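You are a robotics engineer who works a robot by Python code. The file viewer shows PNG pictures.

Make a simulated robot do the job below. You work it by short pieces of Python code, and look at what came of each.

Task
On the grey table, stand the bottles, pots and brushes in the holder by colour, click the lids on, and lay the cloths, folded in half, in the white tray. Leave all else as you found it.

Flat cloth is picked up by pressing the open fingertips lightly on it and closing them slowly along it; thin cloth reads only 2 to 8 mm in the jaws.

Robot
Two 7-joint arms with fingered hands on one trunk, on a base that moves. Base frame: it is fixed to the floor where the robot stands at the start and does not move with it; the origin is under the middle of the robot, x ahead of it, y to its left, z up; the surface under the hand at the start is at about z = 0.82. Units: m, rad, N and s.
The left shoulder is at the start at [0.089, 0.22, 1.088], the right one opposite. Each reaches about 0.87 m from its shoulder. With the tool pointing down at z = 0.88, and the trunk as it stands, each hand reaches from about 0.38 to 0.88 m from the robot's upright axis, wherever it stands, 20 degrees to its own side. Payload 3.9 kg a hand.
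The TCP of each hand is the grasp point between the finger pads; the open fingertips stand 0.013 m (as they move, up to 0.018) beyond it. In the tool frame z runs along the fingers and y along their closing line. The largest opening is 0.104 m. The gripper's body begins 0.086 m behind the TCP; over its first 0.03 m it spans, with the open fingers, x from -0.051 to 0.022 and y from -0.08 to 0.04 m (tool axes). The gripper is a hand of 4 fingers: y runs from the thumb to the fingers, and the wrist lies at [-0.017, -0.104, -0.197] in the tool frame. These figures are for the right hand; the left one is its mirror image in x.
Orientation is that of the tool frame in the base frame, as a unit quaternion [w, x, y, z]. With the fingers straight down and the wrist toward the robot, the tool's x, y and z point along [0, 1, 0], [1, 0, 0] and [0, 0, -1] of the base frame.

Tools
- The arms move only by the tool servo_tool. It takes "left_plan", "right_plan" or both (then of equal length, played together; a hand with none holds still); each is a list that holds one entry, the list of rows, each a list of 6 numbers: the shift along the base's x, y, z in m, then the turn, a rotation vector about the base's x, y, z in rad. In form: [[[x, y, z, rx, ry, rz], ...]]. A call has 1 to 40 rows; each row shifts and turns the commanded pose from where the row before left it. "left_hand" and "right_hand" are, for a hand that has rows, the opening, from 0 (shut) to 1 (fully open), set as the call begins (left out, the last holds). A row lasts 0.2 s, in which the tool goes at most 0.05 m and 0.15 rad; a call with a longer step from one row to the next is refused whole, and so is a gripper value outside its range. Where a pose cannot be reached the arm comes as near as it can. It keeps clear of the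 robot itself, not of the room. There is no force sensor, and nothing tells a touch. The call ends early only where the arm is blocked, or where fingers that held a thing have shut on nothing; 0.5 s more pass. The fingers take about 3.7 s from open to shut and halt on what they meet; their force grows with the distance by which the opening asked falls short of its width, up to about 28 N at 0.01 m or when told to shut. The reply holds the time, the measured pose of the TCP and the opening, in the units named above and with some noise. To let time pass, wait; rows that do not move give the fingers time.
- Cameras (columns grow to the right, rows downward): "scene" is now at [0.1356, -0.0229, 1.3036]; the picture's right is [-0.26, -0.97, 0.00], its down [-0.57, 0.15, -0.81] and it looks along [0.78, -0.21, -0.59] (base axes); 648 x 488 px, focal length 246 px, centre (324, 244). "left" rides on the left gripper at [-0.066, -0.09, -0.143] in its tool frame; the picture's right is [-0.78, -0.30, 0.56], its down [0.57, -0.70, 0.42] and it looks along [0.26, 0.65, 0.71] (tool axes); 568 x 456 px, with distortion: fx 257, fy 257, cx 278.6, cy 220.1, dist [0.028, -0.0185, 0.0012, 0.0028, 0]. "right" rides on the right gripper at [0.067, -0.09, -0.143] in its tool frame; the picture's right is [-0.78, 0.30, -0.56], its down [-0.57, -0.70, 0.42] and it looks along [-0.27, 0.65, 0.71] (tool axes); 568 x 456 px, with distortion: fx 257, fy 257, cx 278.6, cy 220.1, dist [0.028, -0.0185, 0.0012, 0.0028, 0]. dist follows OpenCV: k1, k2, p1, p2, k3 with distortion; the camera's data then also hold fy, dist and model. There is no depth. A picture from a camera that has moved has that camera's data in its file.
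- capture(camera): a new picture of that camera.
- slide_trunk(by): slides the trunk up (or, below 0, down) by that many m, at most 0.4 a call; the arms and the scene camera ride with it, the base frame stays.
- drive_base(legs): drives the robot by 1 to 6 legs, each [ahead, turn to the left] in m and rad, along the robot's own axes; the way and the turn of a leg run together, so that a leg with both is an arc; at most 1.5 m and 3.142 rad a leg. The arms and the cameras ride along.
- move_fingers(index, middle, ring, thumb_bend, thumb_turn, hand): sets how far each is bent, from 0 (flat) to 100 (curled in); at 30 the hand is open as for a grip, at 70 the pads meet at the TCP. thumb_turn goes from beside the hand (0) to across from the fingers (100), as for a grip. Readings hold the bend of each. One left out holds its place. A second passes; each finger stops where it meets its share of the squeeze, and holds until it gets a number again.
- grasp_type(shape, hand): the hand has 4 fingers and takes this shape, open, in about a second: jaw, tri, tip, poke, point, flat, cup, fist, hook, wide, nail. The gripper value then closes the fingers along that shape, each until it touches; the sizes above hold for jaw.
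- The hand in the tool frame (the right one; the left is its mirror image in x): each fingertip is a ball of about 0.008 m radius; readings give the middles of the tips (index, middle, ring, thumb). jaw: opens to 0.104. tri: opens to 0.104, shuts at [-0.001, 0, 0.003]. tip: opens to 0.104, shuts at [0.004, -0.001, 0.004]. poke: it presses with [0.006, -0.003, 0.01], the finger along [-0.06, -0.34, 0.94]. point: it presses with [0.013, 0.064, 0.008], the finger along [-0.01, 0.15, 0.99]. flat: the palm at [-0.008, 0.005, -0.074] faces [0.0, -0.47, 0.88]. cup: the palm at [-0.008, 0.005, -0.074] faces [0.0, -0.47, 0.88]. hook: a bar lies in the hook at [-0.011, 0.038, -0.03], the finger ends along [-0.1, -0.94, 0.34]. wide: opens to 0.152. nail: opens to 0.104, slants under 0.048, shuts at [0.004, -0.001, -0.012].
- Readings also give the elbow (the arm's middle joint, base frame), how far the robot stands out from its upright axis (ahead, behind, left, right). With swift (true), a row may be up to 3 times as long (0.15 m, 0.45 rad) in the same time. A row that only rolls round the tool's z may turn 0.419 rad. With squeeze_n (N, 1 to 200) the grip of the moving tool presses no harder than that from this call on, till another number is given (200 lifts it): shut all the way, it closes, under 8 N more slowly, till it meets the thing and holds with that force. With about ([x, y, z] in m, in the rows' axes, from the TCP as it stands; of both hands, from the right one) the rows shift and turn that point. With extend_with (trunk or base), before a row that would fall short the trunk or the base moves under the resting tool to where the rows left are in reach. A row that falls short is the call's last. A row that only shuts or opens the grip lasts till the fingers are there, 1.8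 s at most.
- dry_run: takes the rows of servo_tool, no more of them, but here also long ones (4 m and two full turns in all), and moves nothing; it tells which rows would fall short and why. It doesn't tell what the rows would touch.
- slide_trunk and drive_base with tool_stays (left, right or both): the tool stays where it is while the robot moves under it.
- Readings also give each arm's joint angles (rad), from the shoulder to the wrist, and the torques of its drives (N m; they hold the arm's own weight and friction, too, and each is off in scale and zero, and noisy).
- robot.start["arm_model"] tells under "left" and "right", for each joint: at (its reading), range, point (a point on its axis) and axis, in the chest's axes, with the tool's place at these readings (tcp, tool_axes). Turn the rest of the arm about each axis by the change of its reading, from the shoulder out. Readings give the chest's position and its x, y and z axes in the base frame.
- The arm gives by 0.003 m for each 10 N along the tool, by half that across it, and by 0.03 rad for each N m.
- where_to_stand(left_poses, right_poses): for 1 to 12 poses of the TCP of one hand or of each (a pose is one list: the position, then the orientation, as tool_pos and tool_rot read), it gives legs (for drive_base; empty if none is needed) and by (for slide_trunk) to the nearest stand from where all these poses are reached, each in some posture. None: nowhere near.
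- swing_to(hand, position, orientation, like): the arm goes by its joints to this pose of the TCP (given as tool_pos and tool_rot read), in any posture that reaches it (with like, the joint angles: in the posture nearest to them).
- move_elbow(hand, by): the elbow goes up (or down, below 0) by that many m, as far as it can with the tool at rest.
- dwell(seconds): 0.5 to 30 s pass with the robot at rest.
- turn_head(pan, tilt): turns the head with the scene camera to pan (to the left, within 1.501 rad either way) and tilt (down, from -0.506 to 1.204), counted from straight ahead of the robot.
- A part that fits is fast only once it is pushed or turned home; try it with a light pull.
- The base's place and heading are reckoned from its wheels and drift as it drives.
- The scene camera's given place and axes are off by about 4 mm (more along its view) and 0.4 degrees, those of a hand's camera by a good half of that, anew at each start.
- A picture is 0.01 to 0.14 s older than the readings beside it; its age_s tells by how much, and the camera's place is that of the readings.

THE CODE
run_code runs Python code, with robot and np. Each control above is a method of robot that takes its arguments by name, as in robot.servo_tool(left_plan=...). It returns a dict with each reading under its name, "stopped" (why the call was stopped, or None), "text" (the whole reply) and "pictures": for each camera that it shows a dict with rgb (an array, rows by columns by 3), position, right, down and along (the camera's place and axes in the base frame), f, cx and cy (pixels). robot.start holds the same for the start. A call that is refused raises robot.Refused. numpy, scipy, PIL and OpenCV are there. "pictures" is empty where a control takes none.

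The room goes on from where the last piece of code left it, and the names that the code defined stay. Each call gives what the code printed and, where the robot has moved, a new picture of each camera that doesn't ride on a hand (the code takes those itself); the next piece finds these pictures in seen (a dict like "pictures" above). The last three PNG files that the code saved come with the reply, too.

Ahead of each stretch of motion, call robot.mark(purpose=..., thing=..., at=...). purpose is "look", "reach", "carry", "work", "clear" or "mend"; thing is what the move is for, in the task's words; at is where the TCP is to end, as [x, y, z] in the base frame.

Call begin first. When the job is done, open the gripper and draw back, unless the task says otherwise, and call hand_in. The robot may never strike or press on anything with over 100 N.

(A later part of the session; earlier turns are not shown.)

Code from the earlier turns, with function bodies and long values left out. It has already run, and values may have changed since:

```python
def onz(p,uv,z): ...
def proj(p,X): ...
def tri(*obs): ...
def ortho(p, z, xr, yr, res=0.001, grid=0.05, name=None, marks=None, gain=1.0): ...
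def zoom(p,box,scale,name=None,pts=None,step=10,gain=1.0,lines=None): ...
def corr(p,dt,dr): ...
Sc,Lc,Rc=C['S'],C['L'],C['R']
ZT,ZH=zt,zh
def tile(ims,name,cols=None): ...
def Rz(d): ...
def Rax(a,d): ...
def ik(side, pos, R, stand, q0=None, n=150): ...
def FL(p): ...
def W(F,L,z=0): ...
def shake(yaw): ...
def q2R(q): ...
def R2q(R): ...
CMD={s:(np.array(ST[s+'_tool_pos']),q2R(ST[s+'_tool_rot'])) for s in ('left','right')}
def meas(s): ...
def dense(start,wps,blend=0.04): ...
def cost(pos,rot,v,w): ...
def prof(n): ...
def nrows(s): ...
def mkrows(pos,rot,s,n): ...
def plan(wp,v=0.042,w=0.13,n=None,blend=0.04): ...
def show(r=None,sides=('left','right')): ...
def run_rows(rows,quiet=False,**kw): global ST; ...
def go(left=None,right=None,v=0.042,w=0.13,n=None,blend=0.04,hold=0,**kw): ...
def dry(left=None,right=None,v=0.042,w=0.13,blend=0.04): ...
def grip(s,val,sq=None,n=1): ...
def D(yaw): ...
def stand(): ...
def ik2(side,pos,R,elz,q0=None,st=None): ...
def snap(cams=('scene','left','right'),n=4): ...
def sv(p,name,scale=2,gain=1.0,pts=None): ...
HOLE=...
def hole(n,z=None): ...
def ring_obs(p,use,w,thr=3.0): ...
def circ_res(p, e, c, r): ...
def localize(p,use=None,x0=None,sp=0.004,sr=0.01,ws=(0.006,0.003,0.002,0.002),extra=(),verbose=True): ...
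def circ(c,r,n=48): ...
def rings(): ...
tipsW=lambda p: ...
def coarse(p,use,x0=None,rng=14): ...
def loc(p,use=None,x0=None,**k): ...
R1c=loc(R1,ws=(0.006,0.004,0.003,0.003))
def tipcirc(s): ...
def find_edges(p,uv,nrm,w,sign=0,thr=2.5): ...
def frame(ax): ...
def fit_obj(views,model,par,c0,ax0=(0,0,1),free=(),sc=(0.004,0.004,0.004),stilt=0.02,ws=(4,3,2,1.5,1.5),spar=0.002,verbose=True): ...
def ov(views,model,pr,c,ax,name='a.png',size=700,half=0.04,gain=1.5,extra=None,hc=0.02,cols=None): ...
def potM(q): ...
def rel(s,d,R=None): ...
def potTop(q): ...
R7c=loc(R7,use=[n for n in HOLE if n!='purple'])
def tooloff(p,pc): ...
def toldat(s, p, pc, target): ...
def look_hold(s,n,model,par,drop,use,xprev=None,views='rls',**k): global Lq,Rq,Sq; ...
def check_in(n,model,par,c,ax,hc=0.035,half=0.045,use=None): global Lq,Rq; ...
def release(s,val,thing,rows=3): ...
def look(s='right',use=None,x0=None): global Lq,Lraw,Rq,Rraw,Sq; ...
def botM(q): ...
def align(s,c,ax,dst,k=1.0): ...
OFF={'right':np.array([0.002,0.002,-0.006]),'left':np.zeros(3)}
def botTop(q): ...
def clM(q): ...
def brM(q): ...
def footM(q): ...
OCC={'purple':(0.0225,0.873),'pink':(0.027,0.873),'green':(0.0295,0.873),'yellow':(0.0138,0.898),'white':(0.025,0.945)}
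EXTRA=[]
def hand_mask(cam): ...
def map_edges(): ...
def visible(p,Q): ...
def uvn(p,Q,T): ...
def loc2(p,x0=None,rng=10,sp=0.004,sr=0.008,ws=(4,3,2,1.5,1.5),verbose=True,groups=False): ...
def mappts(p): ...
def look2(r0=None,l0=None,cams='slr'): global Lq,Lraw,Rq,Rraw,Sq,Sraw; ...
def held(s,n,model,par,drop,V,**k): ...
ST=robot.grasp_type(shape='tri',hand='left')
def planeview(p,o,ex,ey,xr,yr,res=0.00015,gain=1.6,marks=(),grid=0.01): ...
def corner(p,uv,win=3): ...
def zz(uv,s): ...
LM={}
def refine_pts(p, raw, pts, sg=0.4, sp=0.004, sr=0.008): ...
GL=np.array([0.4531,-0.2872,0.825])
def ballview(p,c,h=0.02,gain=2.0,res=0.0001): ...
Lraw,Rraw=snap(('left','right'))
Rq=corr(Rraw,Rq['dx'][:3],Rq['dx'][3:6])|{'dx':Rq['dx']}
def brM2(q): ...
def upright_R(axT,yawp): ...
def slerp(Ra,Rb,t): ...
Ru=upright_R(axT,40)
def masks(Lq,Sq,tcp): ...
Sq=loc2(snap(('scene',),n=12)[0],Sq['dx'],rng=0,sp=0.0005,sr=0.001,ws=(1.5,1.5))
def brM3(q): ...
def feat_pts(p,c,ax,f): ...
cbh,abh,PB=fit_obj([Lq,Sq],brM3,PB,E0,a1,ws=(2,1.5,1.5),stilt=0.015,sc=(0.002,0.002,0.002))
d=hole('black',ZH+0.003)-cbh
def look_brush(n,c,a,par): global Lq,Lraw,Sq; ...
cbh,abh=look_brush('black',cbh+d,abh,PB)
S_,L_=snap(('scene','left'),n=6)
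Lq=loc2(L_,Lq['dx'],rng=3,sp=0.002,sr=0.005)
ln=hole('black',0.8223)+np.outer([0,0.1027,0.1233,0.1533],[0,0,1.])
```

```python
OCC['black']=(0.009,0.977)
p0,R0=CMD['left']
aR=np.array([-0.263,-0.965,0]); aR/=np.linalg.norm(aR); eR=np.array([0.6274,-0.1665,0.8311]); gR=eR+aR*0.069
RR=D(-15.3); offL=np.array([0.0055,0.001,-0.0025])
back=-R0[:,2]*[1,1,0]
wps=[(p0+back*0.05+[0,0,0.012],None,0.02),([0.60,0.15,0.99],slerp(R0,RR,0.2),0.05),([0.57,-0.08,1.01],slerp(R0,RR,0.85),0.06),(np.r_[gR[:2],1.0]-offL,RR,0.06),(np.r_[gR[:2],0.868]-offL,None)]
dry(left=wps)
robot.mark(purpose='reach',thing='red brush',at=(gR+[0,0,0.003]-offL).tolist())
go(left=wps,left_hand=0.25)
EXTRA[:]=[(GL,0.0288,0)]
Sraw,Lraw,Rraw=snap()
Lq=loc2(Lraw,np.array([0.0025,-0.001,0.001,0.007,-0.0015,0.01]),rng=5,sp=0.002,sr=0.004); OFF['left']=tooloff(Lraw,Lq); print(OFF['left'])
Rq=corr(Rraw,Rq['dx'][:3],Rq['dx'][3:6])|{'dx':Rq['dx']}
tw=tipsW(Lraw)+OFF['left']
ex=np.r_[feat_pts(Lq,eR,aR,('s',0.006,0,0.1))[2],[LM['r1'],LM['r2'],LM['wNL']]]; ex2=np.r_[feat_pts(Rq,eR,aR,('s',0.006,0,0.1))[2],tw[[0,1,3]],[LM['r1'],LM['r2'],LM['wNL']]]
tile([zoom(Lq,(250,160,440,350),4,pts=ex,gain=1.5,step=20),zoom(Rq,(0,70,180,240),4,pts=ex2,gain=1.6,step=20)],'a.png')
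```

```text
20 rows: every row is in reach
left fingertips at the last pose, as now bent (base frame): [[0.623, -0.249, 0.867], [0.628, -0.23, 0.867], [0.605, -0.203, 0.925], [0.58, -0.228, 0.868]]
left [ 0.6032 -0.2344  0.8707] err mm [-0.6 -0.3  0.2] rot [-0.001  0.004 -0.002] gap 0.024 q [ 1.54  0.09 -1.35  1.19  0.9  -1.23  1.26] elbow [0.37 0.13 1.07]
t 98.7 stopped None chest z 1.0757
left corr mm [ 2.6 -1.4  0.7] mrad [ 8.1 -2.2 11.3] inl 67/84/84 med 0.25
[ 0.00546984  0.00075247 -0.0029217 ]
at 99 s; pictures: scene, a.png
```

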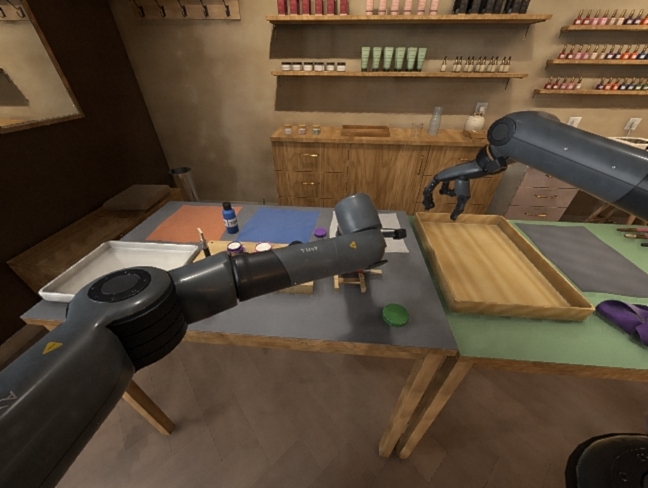

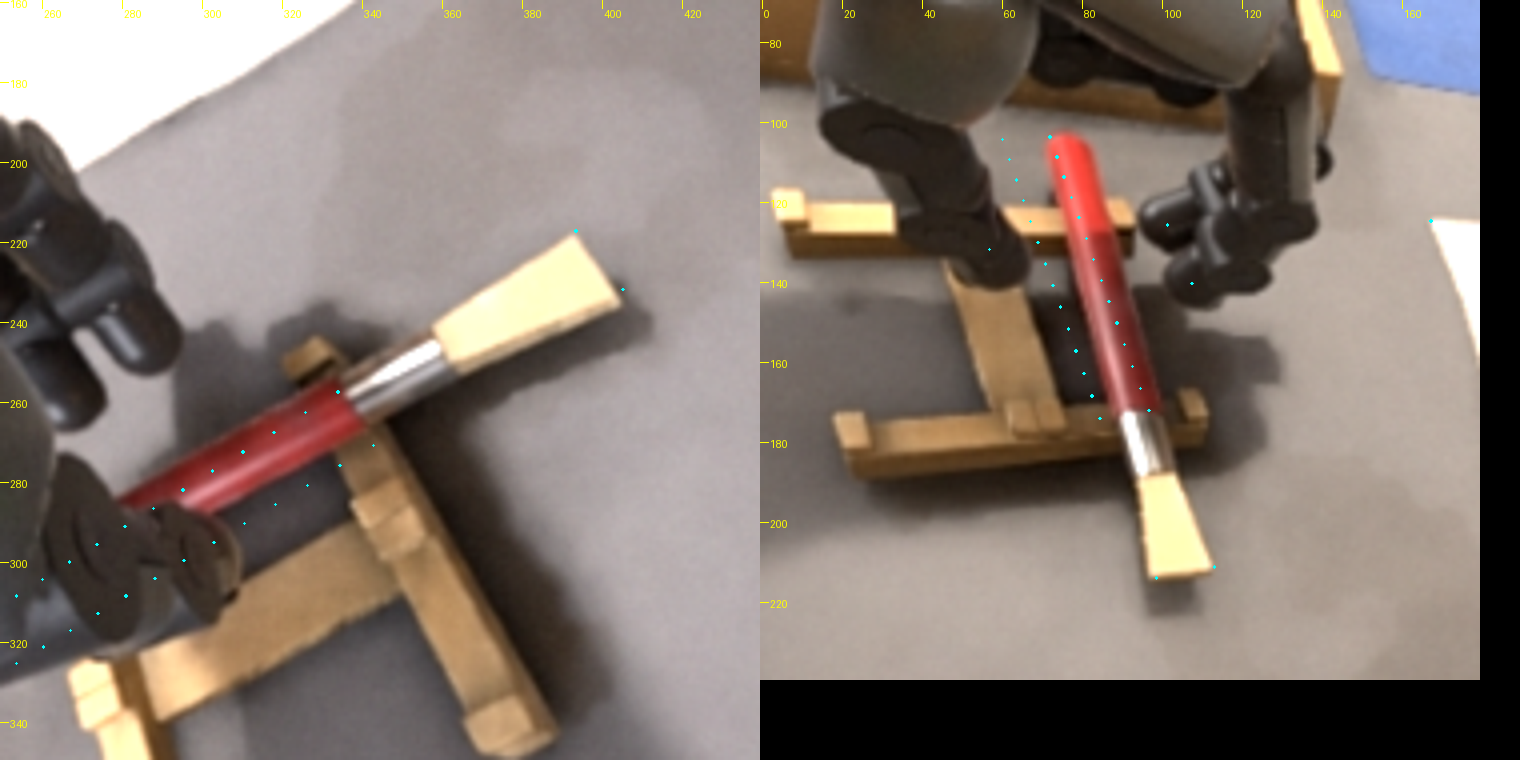

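```python
e1=onz(Rq,((1068-760)/4-.5,70+140/4-.5),0.8311); t1=(LM['r1']+LM['r2'])/2*[1,1,0]+[-0.001,0,0.8311]; a1=(t1-e1)/np.linalg.norm(t1-e1); print(e1,a1)
def brM4(q): return [('s',q['r'],0.004,0.05),('s',q['r'],0.052,0.1),('c',q['r'],0.1027,'near')]
eR2,aR2,_=fit_obj([Lq,Rq],brM4,dict(r=0.0059),t1-a1*0.153,a1,ws=(3,2,1.5,1.5),stilt=0.01,sc=(0.003,0.003,0.0007))
ov([Lq,Rq],brM4,dict(r=0.0059),eR2,aR2,half=0.075,hc=0.075,gain=1.5)
```

```text
[ 0.63771632 -0.16886998  0.8311    ] [-0.33008376 -0.94395165  0.        ]
c [ 0.6374 -0.1688  0.8308] ax [-0.326 -0.945 -0.007] sd mm [0.24 0.24 0.52] {} inl [('l', 54), ('r', 67)]
at 99 s; pictures: a.png
```

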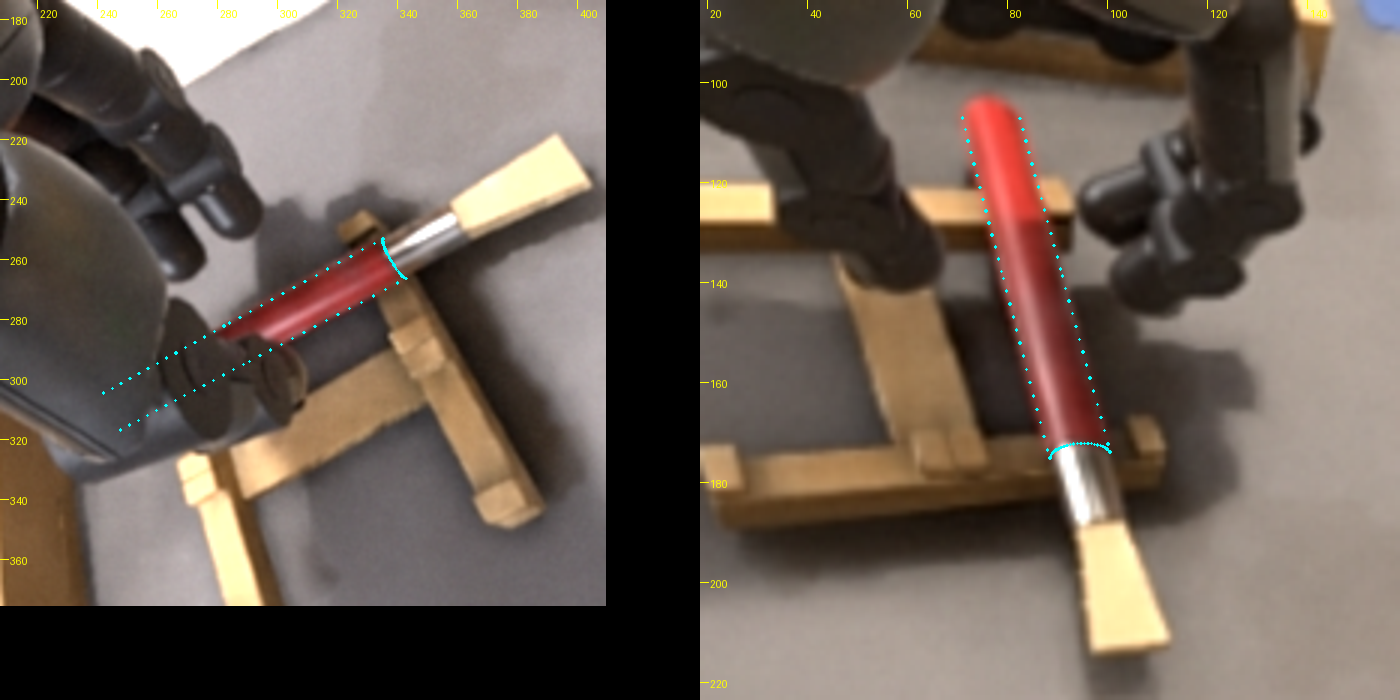

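```python
aR=aR2*[1,1,0]; aR/=np.linalg.norm(aR); gR=np.r_[(eR2+aR*0.0665)[:2],0.8311]
tgt=gR+[0,0,0.0033]-OFF['left']
go(left=[([tgt[0],tgt[1],0.858],D(-21),0.006),(tgt,None)],v=0.012,w=0.05)
grip('left',0.0,sq=8)
Lraw,Rraw=snap(('left','right'))
Lq=loc2(Lraw,Lq['dx'],rng=3,sp=0.0015,sr=0.004); Rq=corr(Rraw,Rq['dx'][:3],Rq['dx'][3:6])|{'dx':Rq['dx']}
OFF['left']=tooloff(Lraw,Lq); print(OFF['left'],ST['left_fingertips'])
tile([zoom(Lraw,(230,160,440,340),4,gain=1.5,step=20),zoom(Rraw,(20,70,160,240),5,gain=1.8,step=20)],'a.png')
```

```text
left [ 0.6098 -0.233   0.8369] err mm [-0.4 -0.6 -0.4] rot [ 0.001  0.003 -0.002] gap 0.024 q [ 1.48  0.09 -1.38  1.16  0.88 -1.12  1.16] elbow [0.37 0.14 1.05]
t 100.2 stopped None chest z 1.0757
left [ 0.6098 -0.2328  0.837 ] err mm [-0.4 -0.4 -0.3] rot [ 0.001  0.003 -0.002] gap 0.0074 q [ 1.48  0.09 -1.38  1.16  0.88 -1.12  1.16] elbow [0.37 0.14 1.05]
t 102.0 stopped None chest z 1.0757
left corr mm [ 2.8 -0.8  0.7] mrad [ 6.7 -2.8 10.8] inl 41/46/46 med 0.16
[ 0.00586277  0.00084334 -0.0030066 ] [[-0.0075, 0.0121, 0.0039], [0.0112, 0.012, 0.0045], [0.0299, -0.0063, -0.0587], [0.0002, -0.0113, 0.0034]]
at 102 s; pictures: scene, a.png
```

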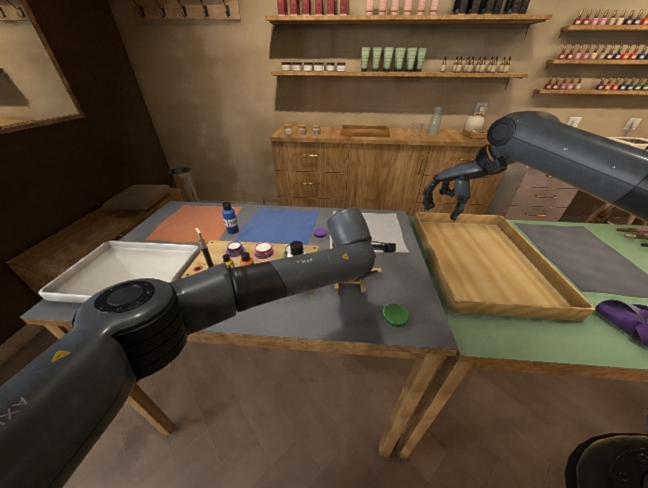

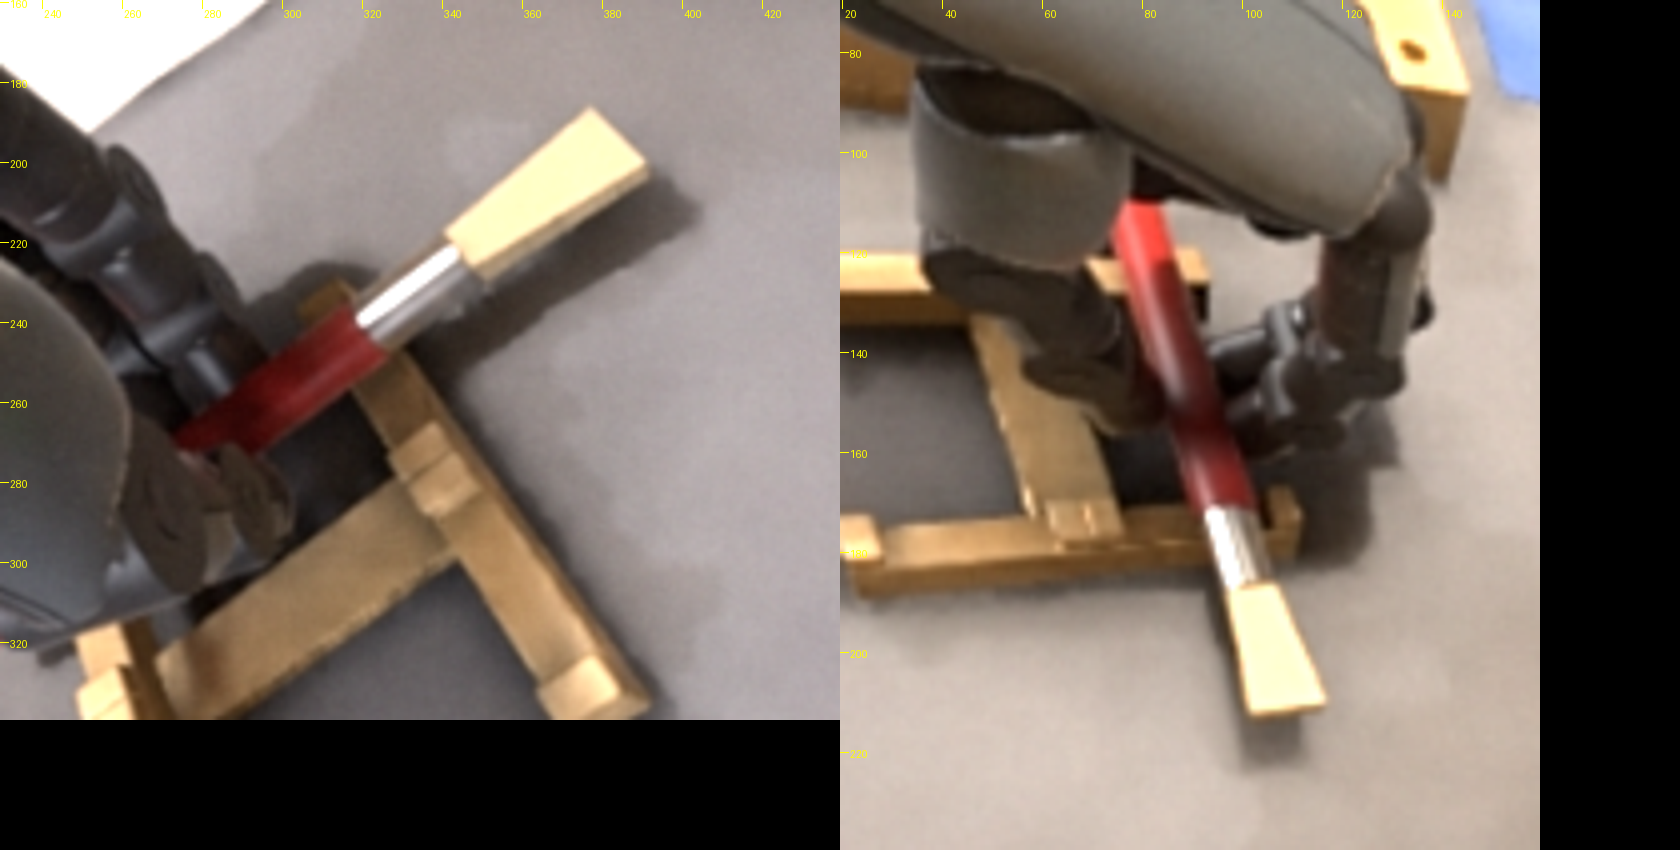

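```python
p0,R0=CMD['left']; offL=np.array([0.007,0.0097,-0.0058])
tgt=hole('red',ZH+0.013)+[-0.0018,-0.0001,0.0643]-offL; print(tgt)
back=-Ru[:,2]*[1,1,0]
wps=[(p0+[0,0,0.07],None,0.03),([0.575,-0.17,1.01],slerp(R0,Ru,0.1),0.05),([0.585,0.10,1.01],slerp(R0,Ru,0.8),0.07),(tgt+back*0.055+[0,0,0.03],Ru,0.03),(tgt,None)]
dry(left=wps,v=0.036,w=0.12)
robot.mark(purpose='carry',thing='red brush',at=(tgt-[0,0,0.03]).tolist())
go(left=wps,v=0.036,w=0.12)
EXTRA[:]=[]
look2(l0=np.array([0.0024,0.0102,-0.004,0.006,0.008,0.0095]),cams='sl')
pt,Rt=meas('left'); e0=pt+OFF['left']+[0.0018,0.0001,-0.0643]; a0=np.array([-0.011,-0.03,1]); print(e0,ST['left_fingertips'])
line=e0+np.outer(np.linspace(0,0.1533,16),a0)
sv(Lq,'a.png',pts=np.r_[mappts(Lq),line],gain=1.2); zoom(Sq,(150,200,250,290),11,'b.png',pts=np.r_[line,circ(hole('red'),0.0071,12)],gain=1.3)
```

```text
[0.69992782 0.16260329 0.93116371]
22 rows: every row is in reach
left fingertips at the last pose, as now bent (base frame): [[0.712, 0.162, 0.94], [0.713, 0.163, 0.921], [0.674, 0.216, 0.902], [0.69, 0.156, 0.931]]
left [0.7    0.1623 0.9311] err mm [ 0.1 -0.3 -0.1] rot [ 0.003 -0.001 -0.002] gap 0.0074 q [ 0.4   0.86 -0.54  1.71  0.78 -0.01  1.66] elbow [0.2  0.42 0.91]
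t 107.0 stopped None chest z 1.0771
scene corr mm [ 3.1 -1.5 -4.2] mrad [-8.4  3.2 -2.7] inl 177/219/415 med 0.23
left corr mm [ 3.6 10.6 -3.3] mrad [ 4.5 12.   9.3] inl 92/107/107 med 0.22
OFF {'right': array([ 0.0028, -0.0009, -0.0043]), 'left': array([ 0.008 ,  0.0094, -0.006 ])}
[0.70984761 0.17183667 0.86082467] [[-0.0075, 0.0121, 0.0039], [0.0112, 0.012, 0.0045], [0.0299, -0.0052, -0.0639], [0.0002, -0.0113, 0.0034]]
at 107 s; pictures: scene, a.png, b.png
```

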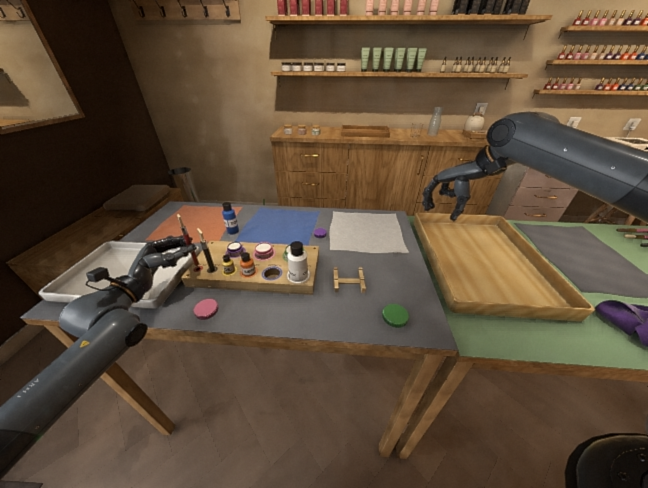

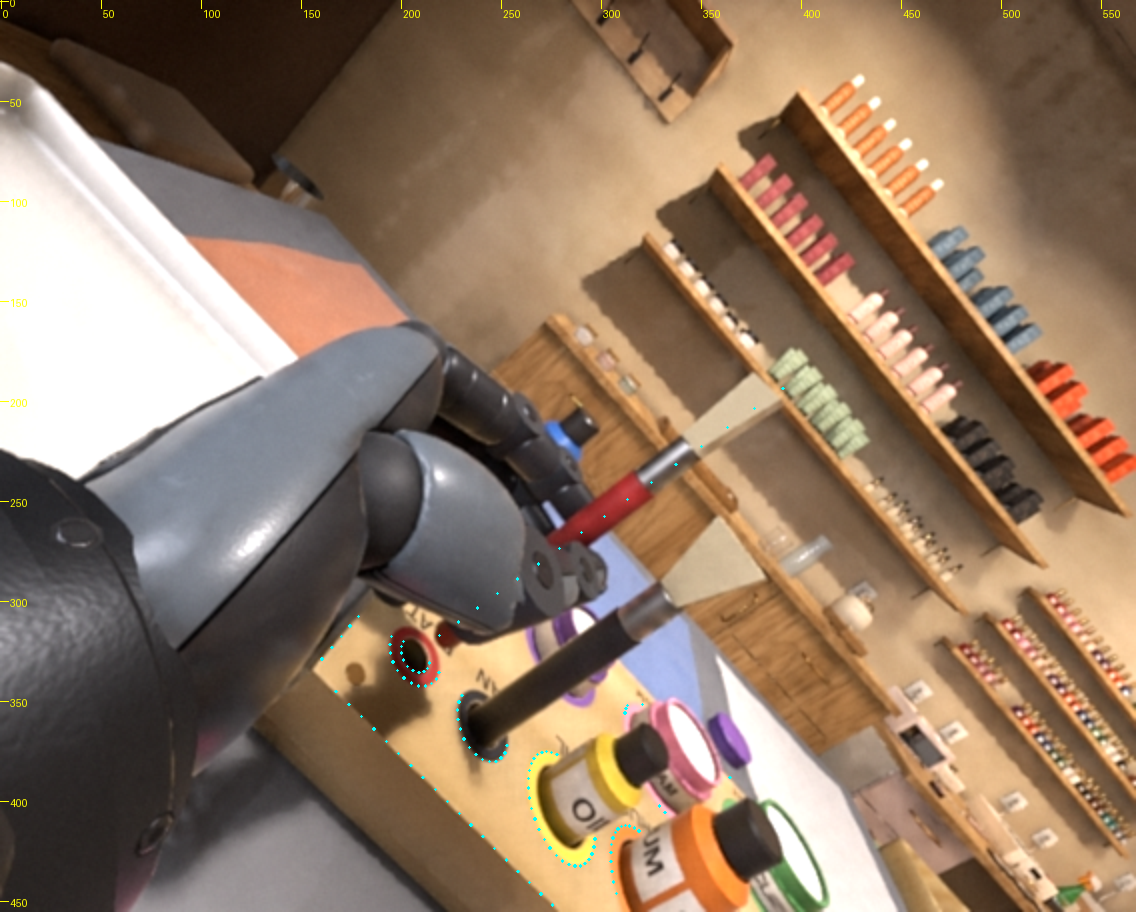

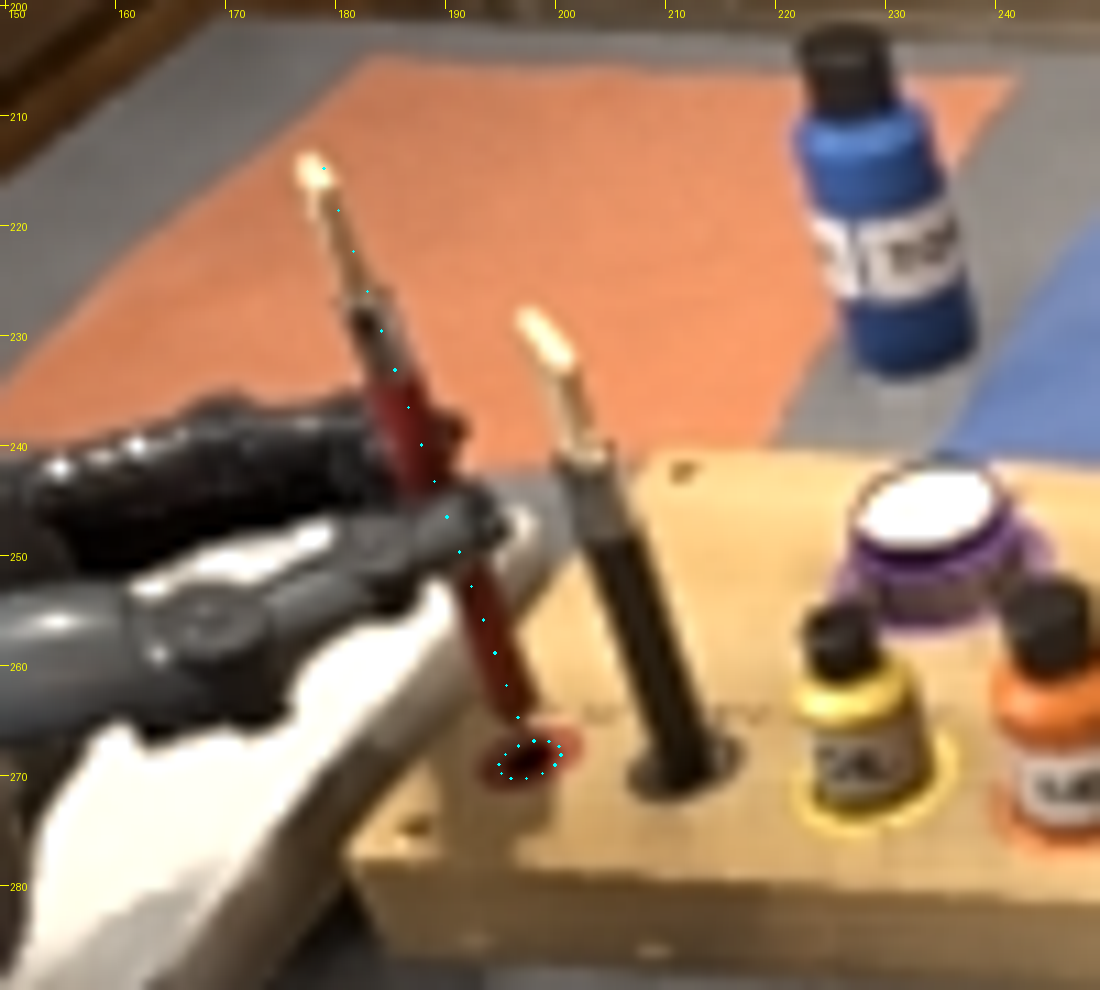

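```python
E0,e=tri((Lq,(222.5,317.5)),(Sq,(196.6,263.6))); T0,e2=tri((Lq,(384,194)),(Sq,(178,215.2))); print(E0,e,T0,e2,np.linalg.norm(T0-E0))
a1=(T0-E0)/np.linalg.norm(T0-E0)
PRb=dict(r=0.0058)
masks(Lq,Sq,pt+OFF['left'])
crh,arh,_=fit_obj([Lq,Sq],brM3,PRb,E0-a1*0.001,a1,ws=(2,1.5,1.5),stilt=0.015,sc=(0.002,0.002,0.002))
print('to hole mm',((hole('red')-crh)*1000).round(2),'TCP true',(pt+OFF['left']).round(4))
ov([Lq,Sq],brM3,PRb,crh,arh,half=0.085,hc=0.07,gain=1.3,extra=np.r_[circ(hole('red'),0.0071,16),[crh+arh*0.153]],size=900)
zoom(Lq,(185,290,265,365),10,'b.png',gain=1.3,pts=np.r_[circ(crh,0.0041,16),circ(crh+arh*0.003,0.0058,16),circ(hole('red'),0.0071,16)])
```

```text
[0.70897702 0.17072496 0.8641992 ] [0.0008, 0.0008] [0.70982201 0.16965847 1.01170102] [0.0009, 0.0009] 0.1475080989002313
c [0.7087 0.1707 0.8616] ax [ 0.006 -0.007  1.   ] sd mm [0.34 0.23 0.32] {} inl [('l', 72), ('s', 69)]
to hole mm [-1.000e-02  1.690e+00 -1.349e+01] TCP true [0.708  0.1717 0.9251]
at 107 s; pictures: a.png, b.png
```

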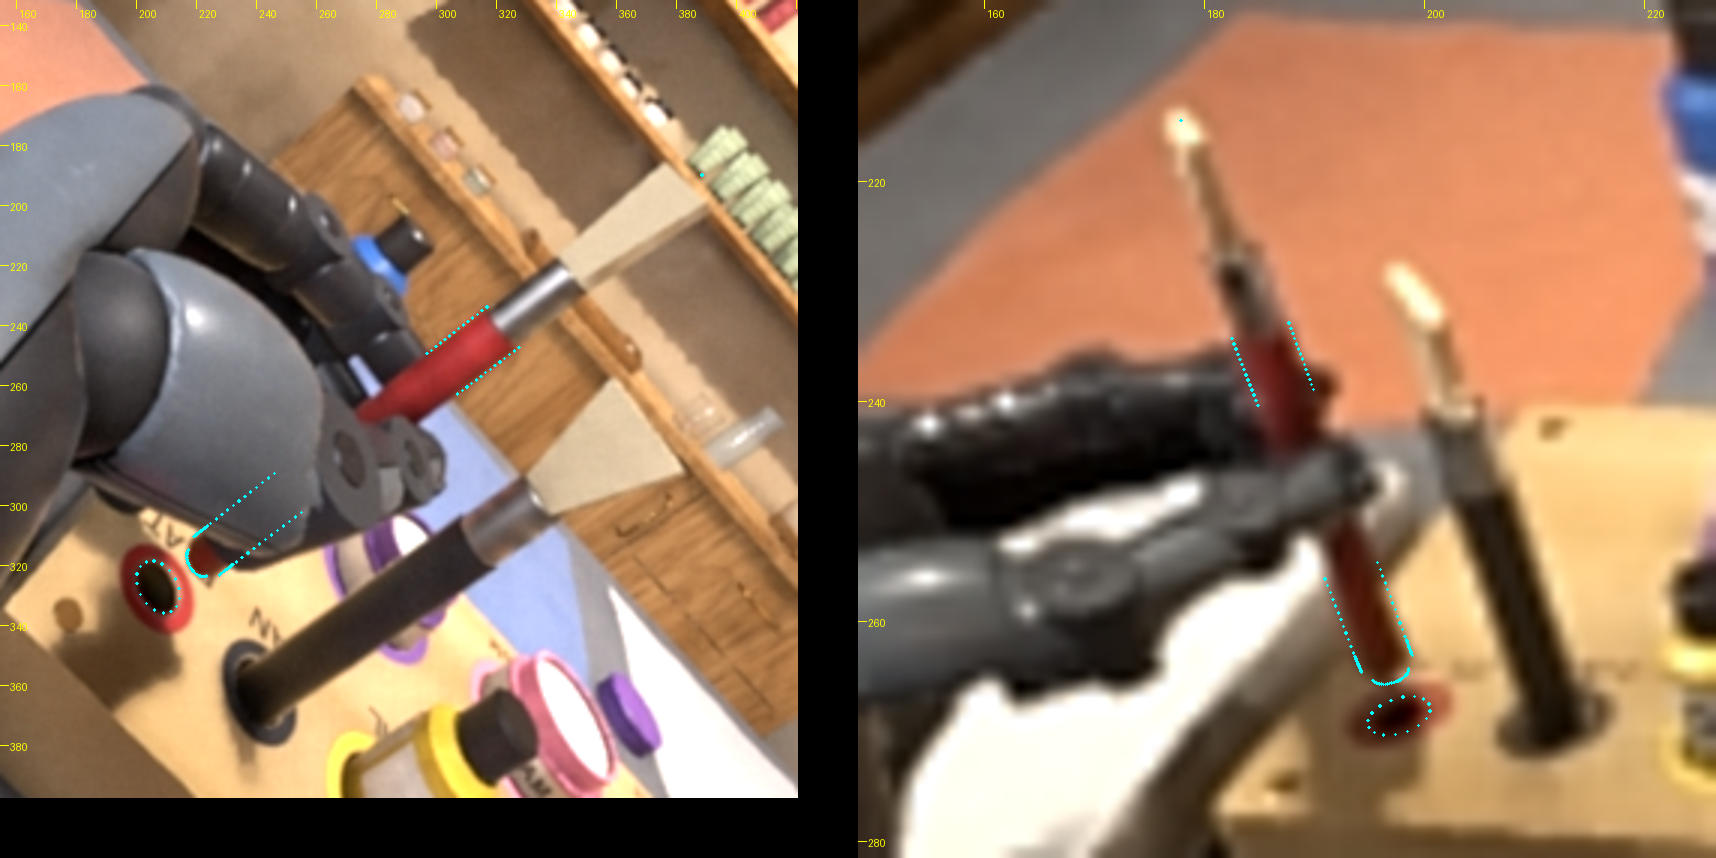

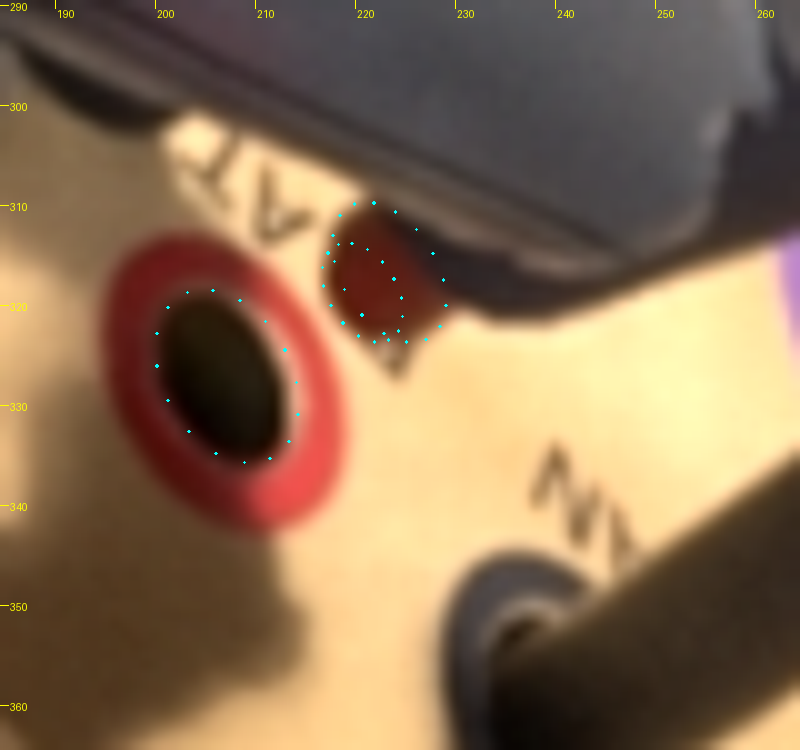

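```python
go(left=[rel('left',[0.0,0.0018,-0.008])+(0.001,),rel('left',[0.0002,0.002,-0.0295])],v=0.0055)
S_,L_=snap(('scene','left'),n=6)
tile([zoom(L_,(170,170,410,360),4,gain=1.3,step=20),zoom(S_,(160,205,235,285),10,gain=1.3)],'a.png'); print(ST['left_fingertips'],ST['left_joint torques'])
```

```text
left [0.7    0.1645 0.9014] err mm [-0.1 -0.1 -0.3] rot [ 0.004  0.003 -0.003] gap 0.0074 q [ 0.4   0.85 -0.59  1.65  0.79  0.07  1.64] elbow [0.2  0.42 0.91]
t 108.8 stopped None chest z 1.0771
[[-0.0075, 0.0121, 0.0039], [0.0112, 0.012, 0.0045], [0.0299, -0.0052, -0.0639], [0.0002, -0.0113, 0.0034]] [14.85, 7.93, 7.85, 4.69, -1.11, 1.3, -0.14]
at 109 s; pictures: scene, a.png
```

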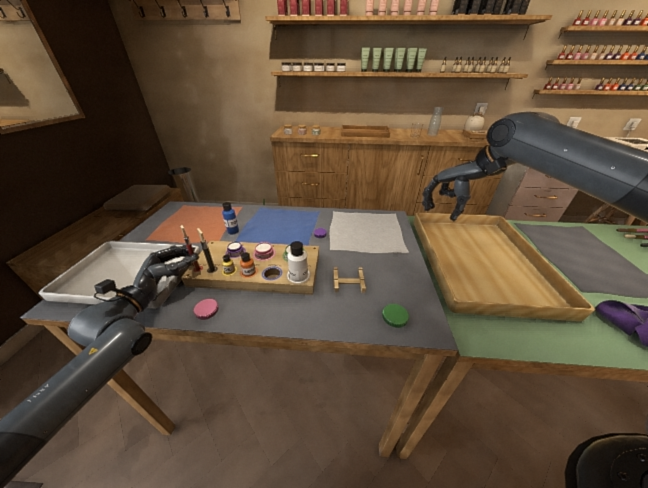

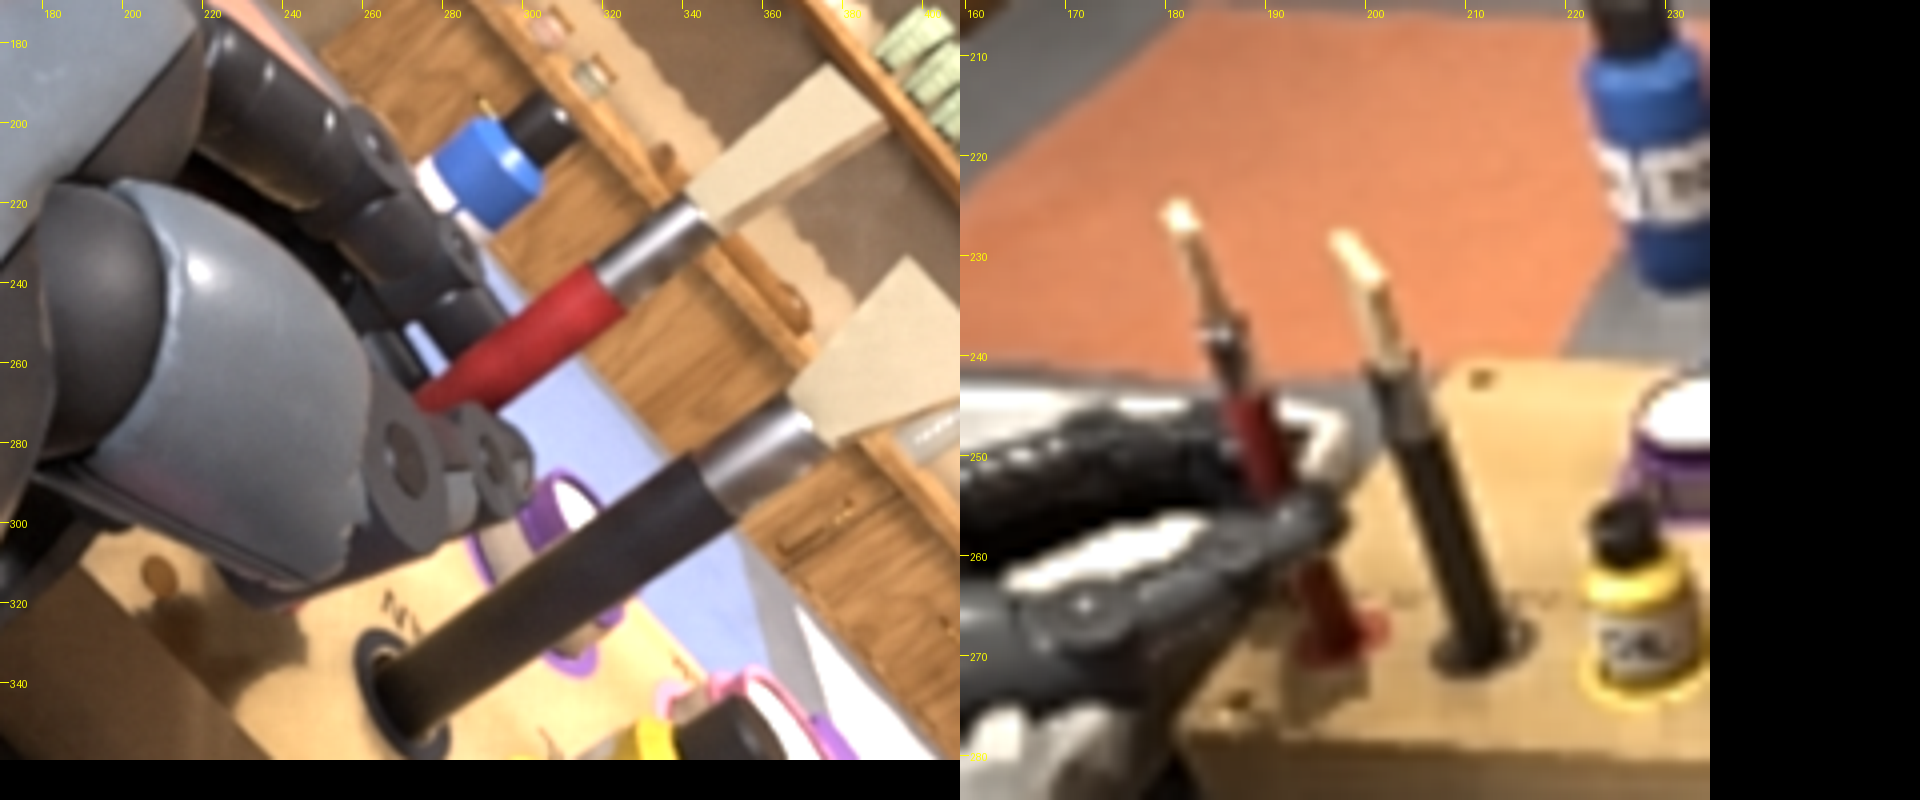

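```python
release('left',0.24,'red brush')
OCC['red']=(0.008,0.977)
p0,R0=CMD['left']; back=-R0[:,2]*[1,1,0]
wl=[(p0+back*0.05+[0,0,0.012],None,0.02),([0.645,0.245,0.99],slerp(R0,D(-15),0.25),0.04),([0.62,0.25,1.05],D(-15))]
wr=[([0.56,-0.42,1.05],D(30))]
dry(left=wl,right=wr)
go(left=wl,right=wr,left_hand=0.62)
Sraw,Lraw,Rraw=snap()
Sq=loc2(Sraw,Sq['dx'],rng=0,sp=0.0005,sr=0.001,ws=(1.5,1.5)); Lq=loc2(Lraw,np.array([0,0.008,0.002,0,-0.003,0]))
sv(Lq,'a.png',pts=mappts(Lq))
tile([ortho(p,0.0,(-0.3,1.3),(-0.9,1.7),0.004,grid=0.2,gain=1.5) for p in (R1c,R7c,Lc,Sq)],'b.png',2)
ortho(Lq,ZT+0.024,(0.55,1.05),(0.1,0.7),0.0007,name='c.png')
print('base front',onz(R1c,(45,270),0.15),onz(R1c,(45,270),0.25))
```

```text
16 rows: every row is in reach
left fingertips at the last pose, as now bent (base frame): [[0.636, 0.236, 1.046], [0.642, 0.255, 1.046], [0.62, 0.28, 1.105], [0.599, 0.254, 1.047]]
right fingertips at the last pose, as now bent (base frame): [[0.584, -0.395, 1.047], [0.594, -0.413, 1.047], [0.569, -0.45, 1.105], [0.531, -0.437, 1.048]]
left [0.6158 0.2544 1.0474] err mm [-4.2  4.4 -2.6] rot [ 0.004  0.028 -0.006] gap 0.0669 q [ 2.53  1.31 -2.59  1.51 -0.75  0.8   3.03] elbow [0.2  0.4  1.28]
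right [ 0.5601 -0.4204  1.0515] err mm [ 0.1 -0.4  1.5] rot [-0.003 -0.001 -0.   ] gap 0.0502 q [ 1.68  1.82 -1.38  1.7   2.08 -1.18 -0.28] elbow [ 0.13 -0.49  1.17]
t 116.7 stopped None chest z 1.0537
scene corr mm [ 3.2 -1.4 -4.3] mrad [-8.6  3.7 -2.6] inl 175/204/384 med 0.19
left corr mm [1.3 5.3 4. ] mrad [ -6.2 -20.9  -7.2] inl 361/384/384 med 0.19
base front [ 0.23510544 -0.09704493  0.15      ] [ 0.24004057 -0.12736124  0.25      ]
at 117 s; pictures: scene, a.png, b.png, c.png
```

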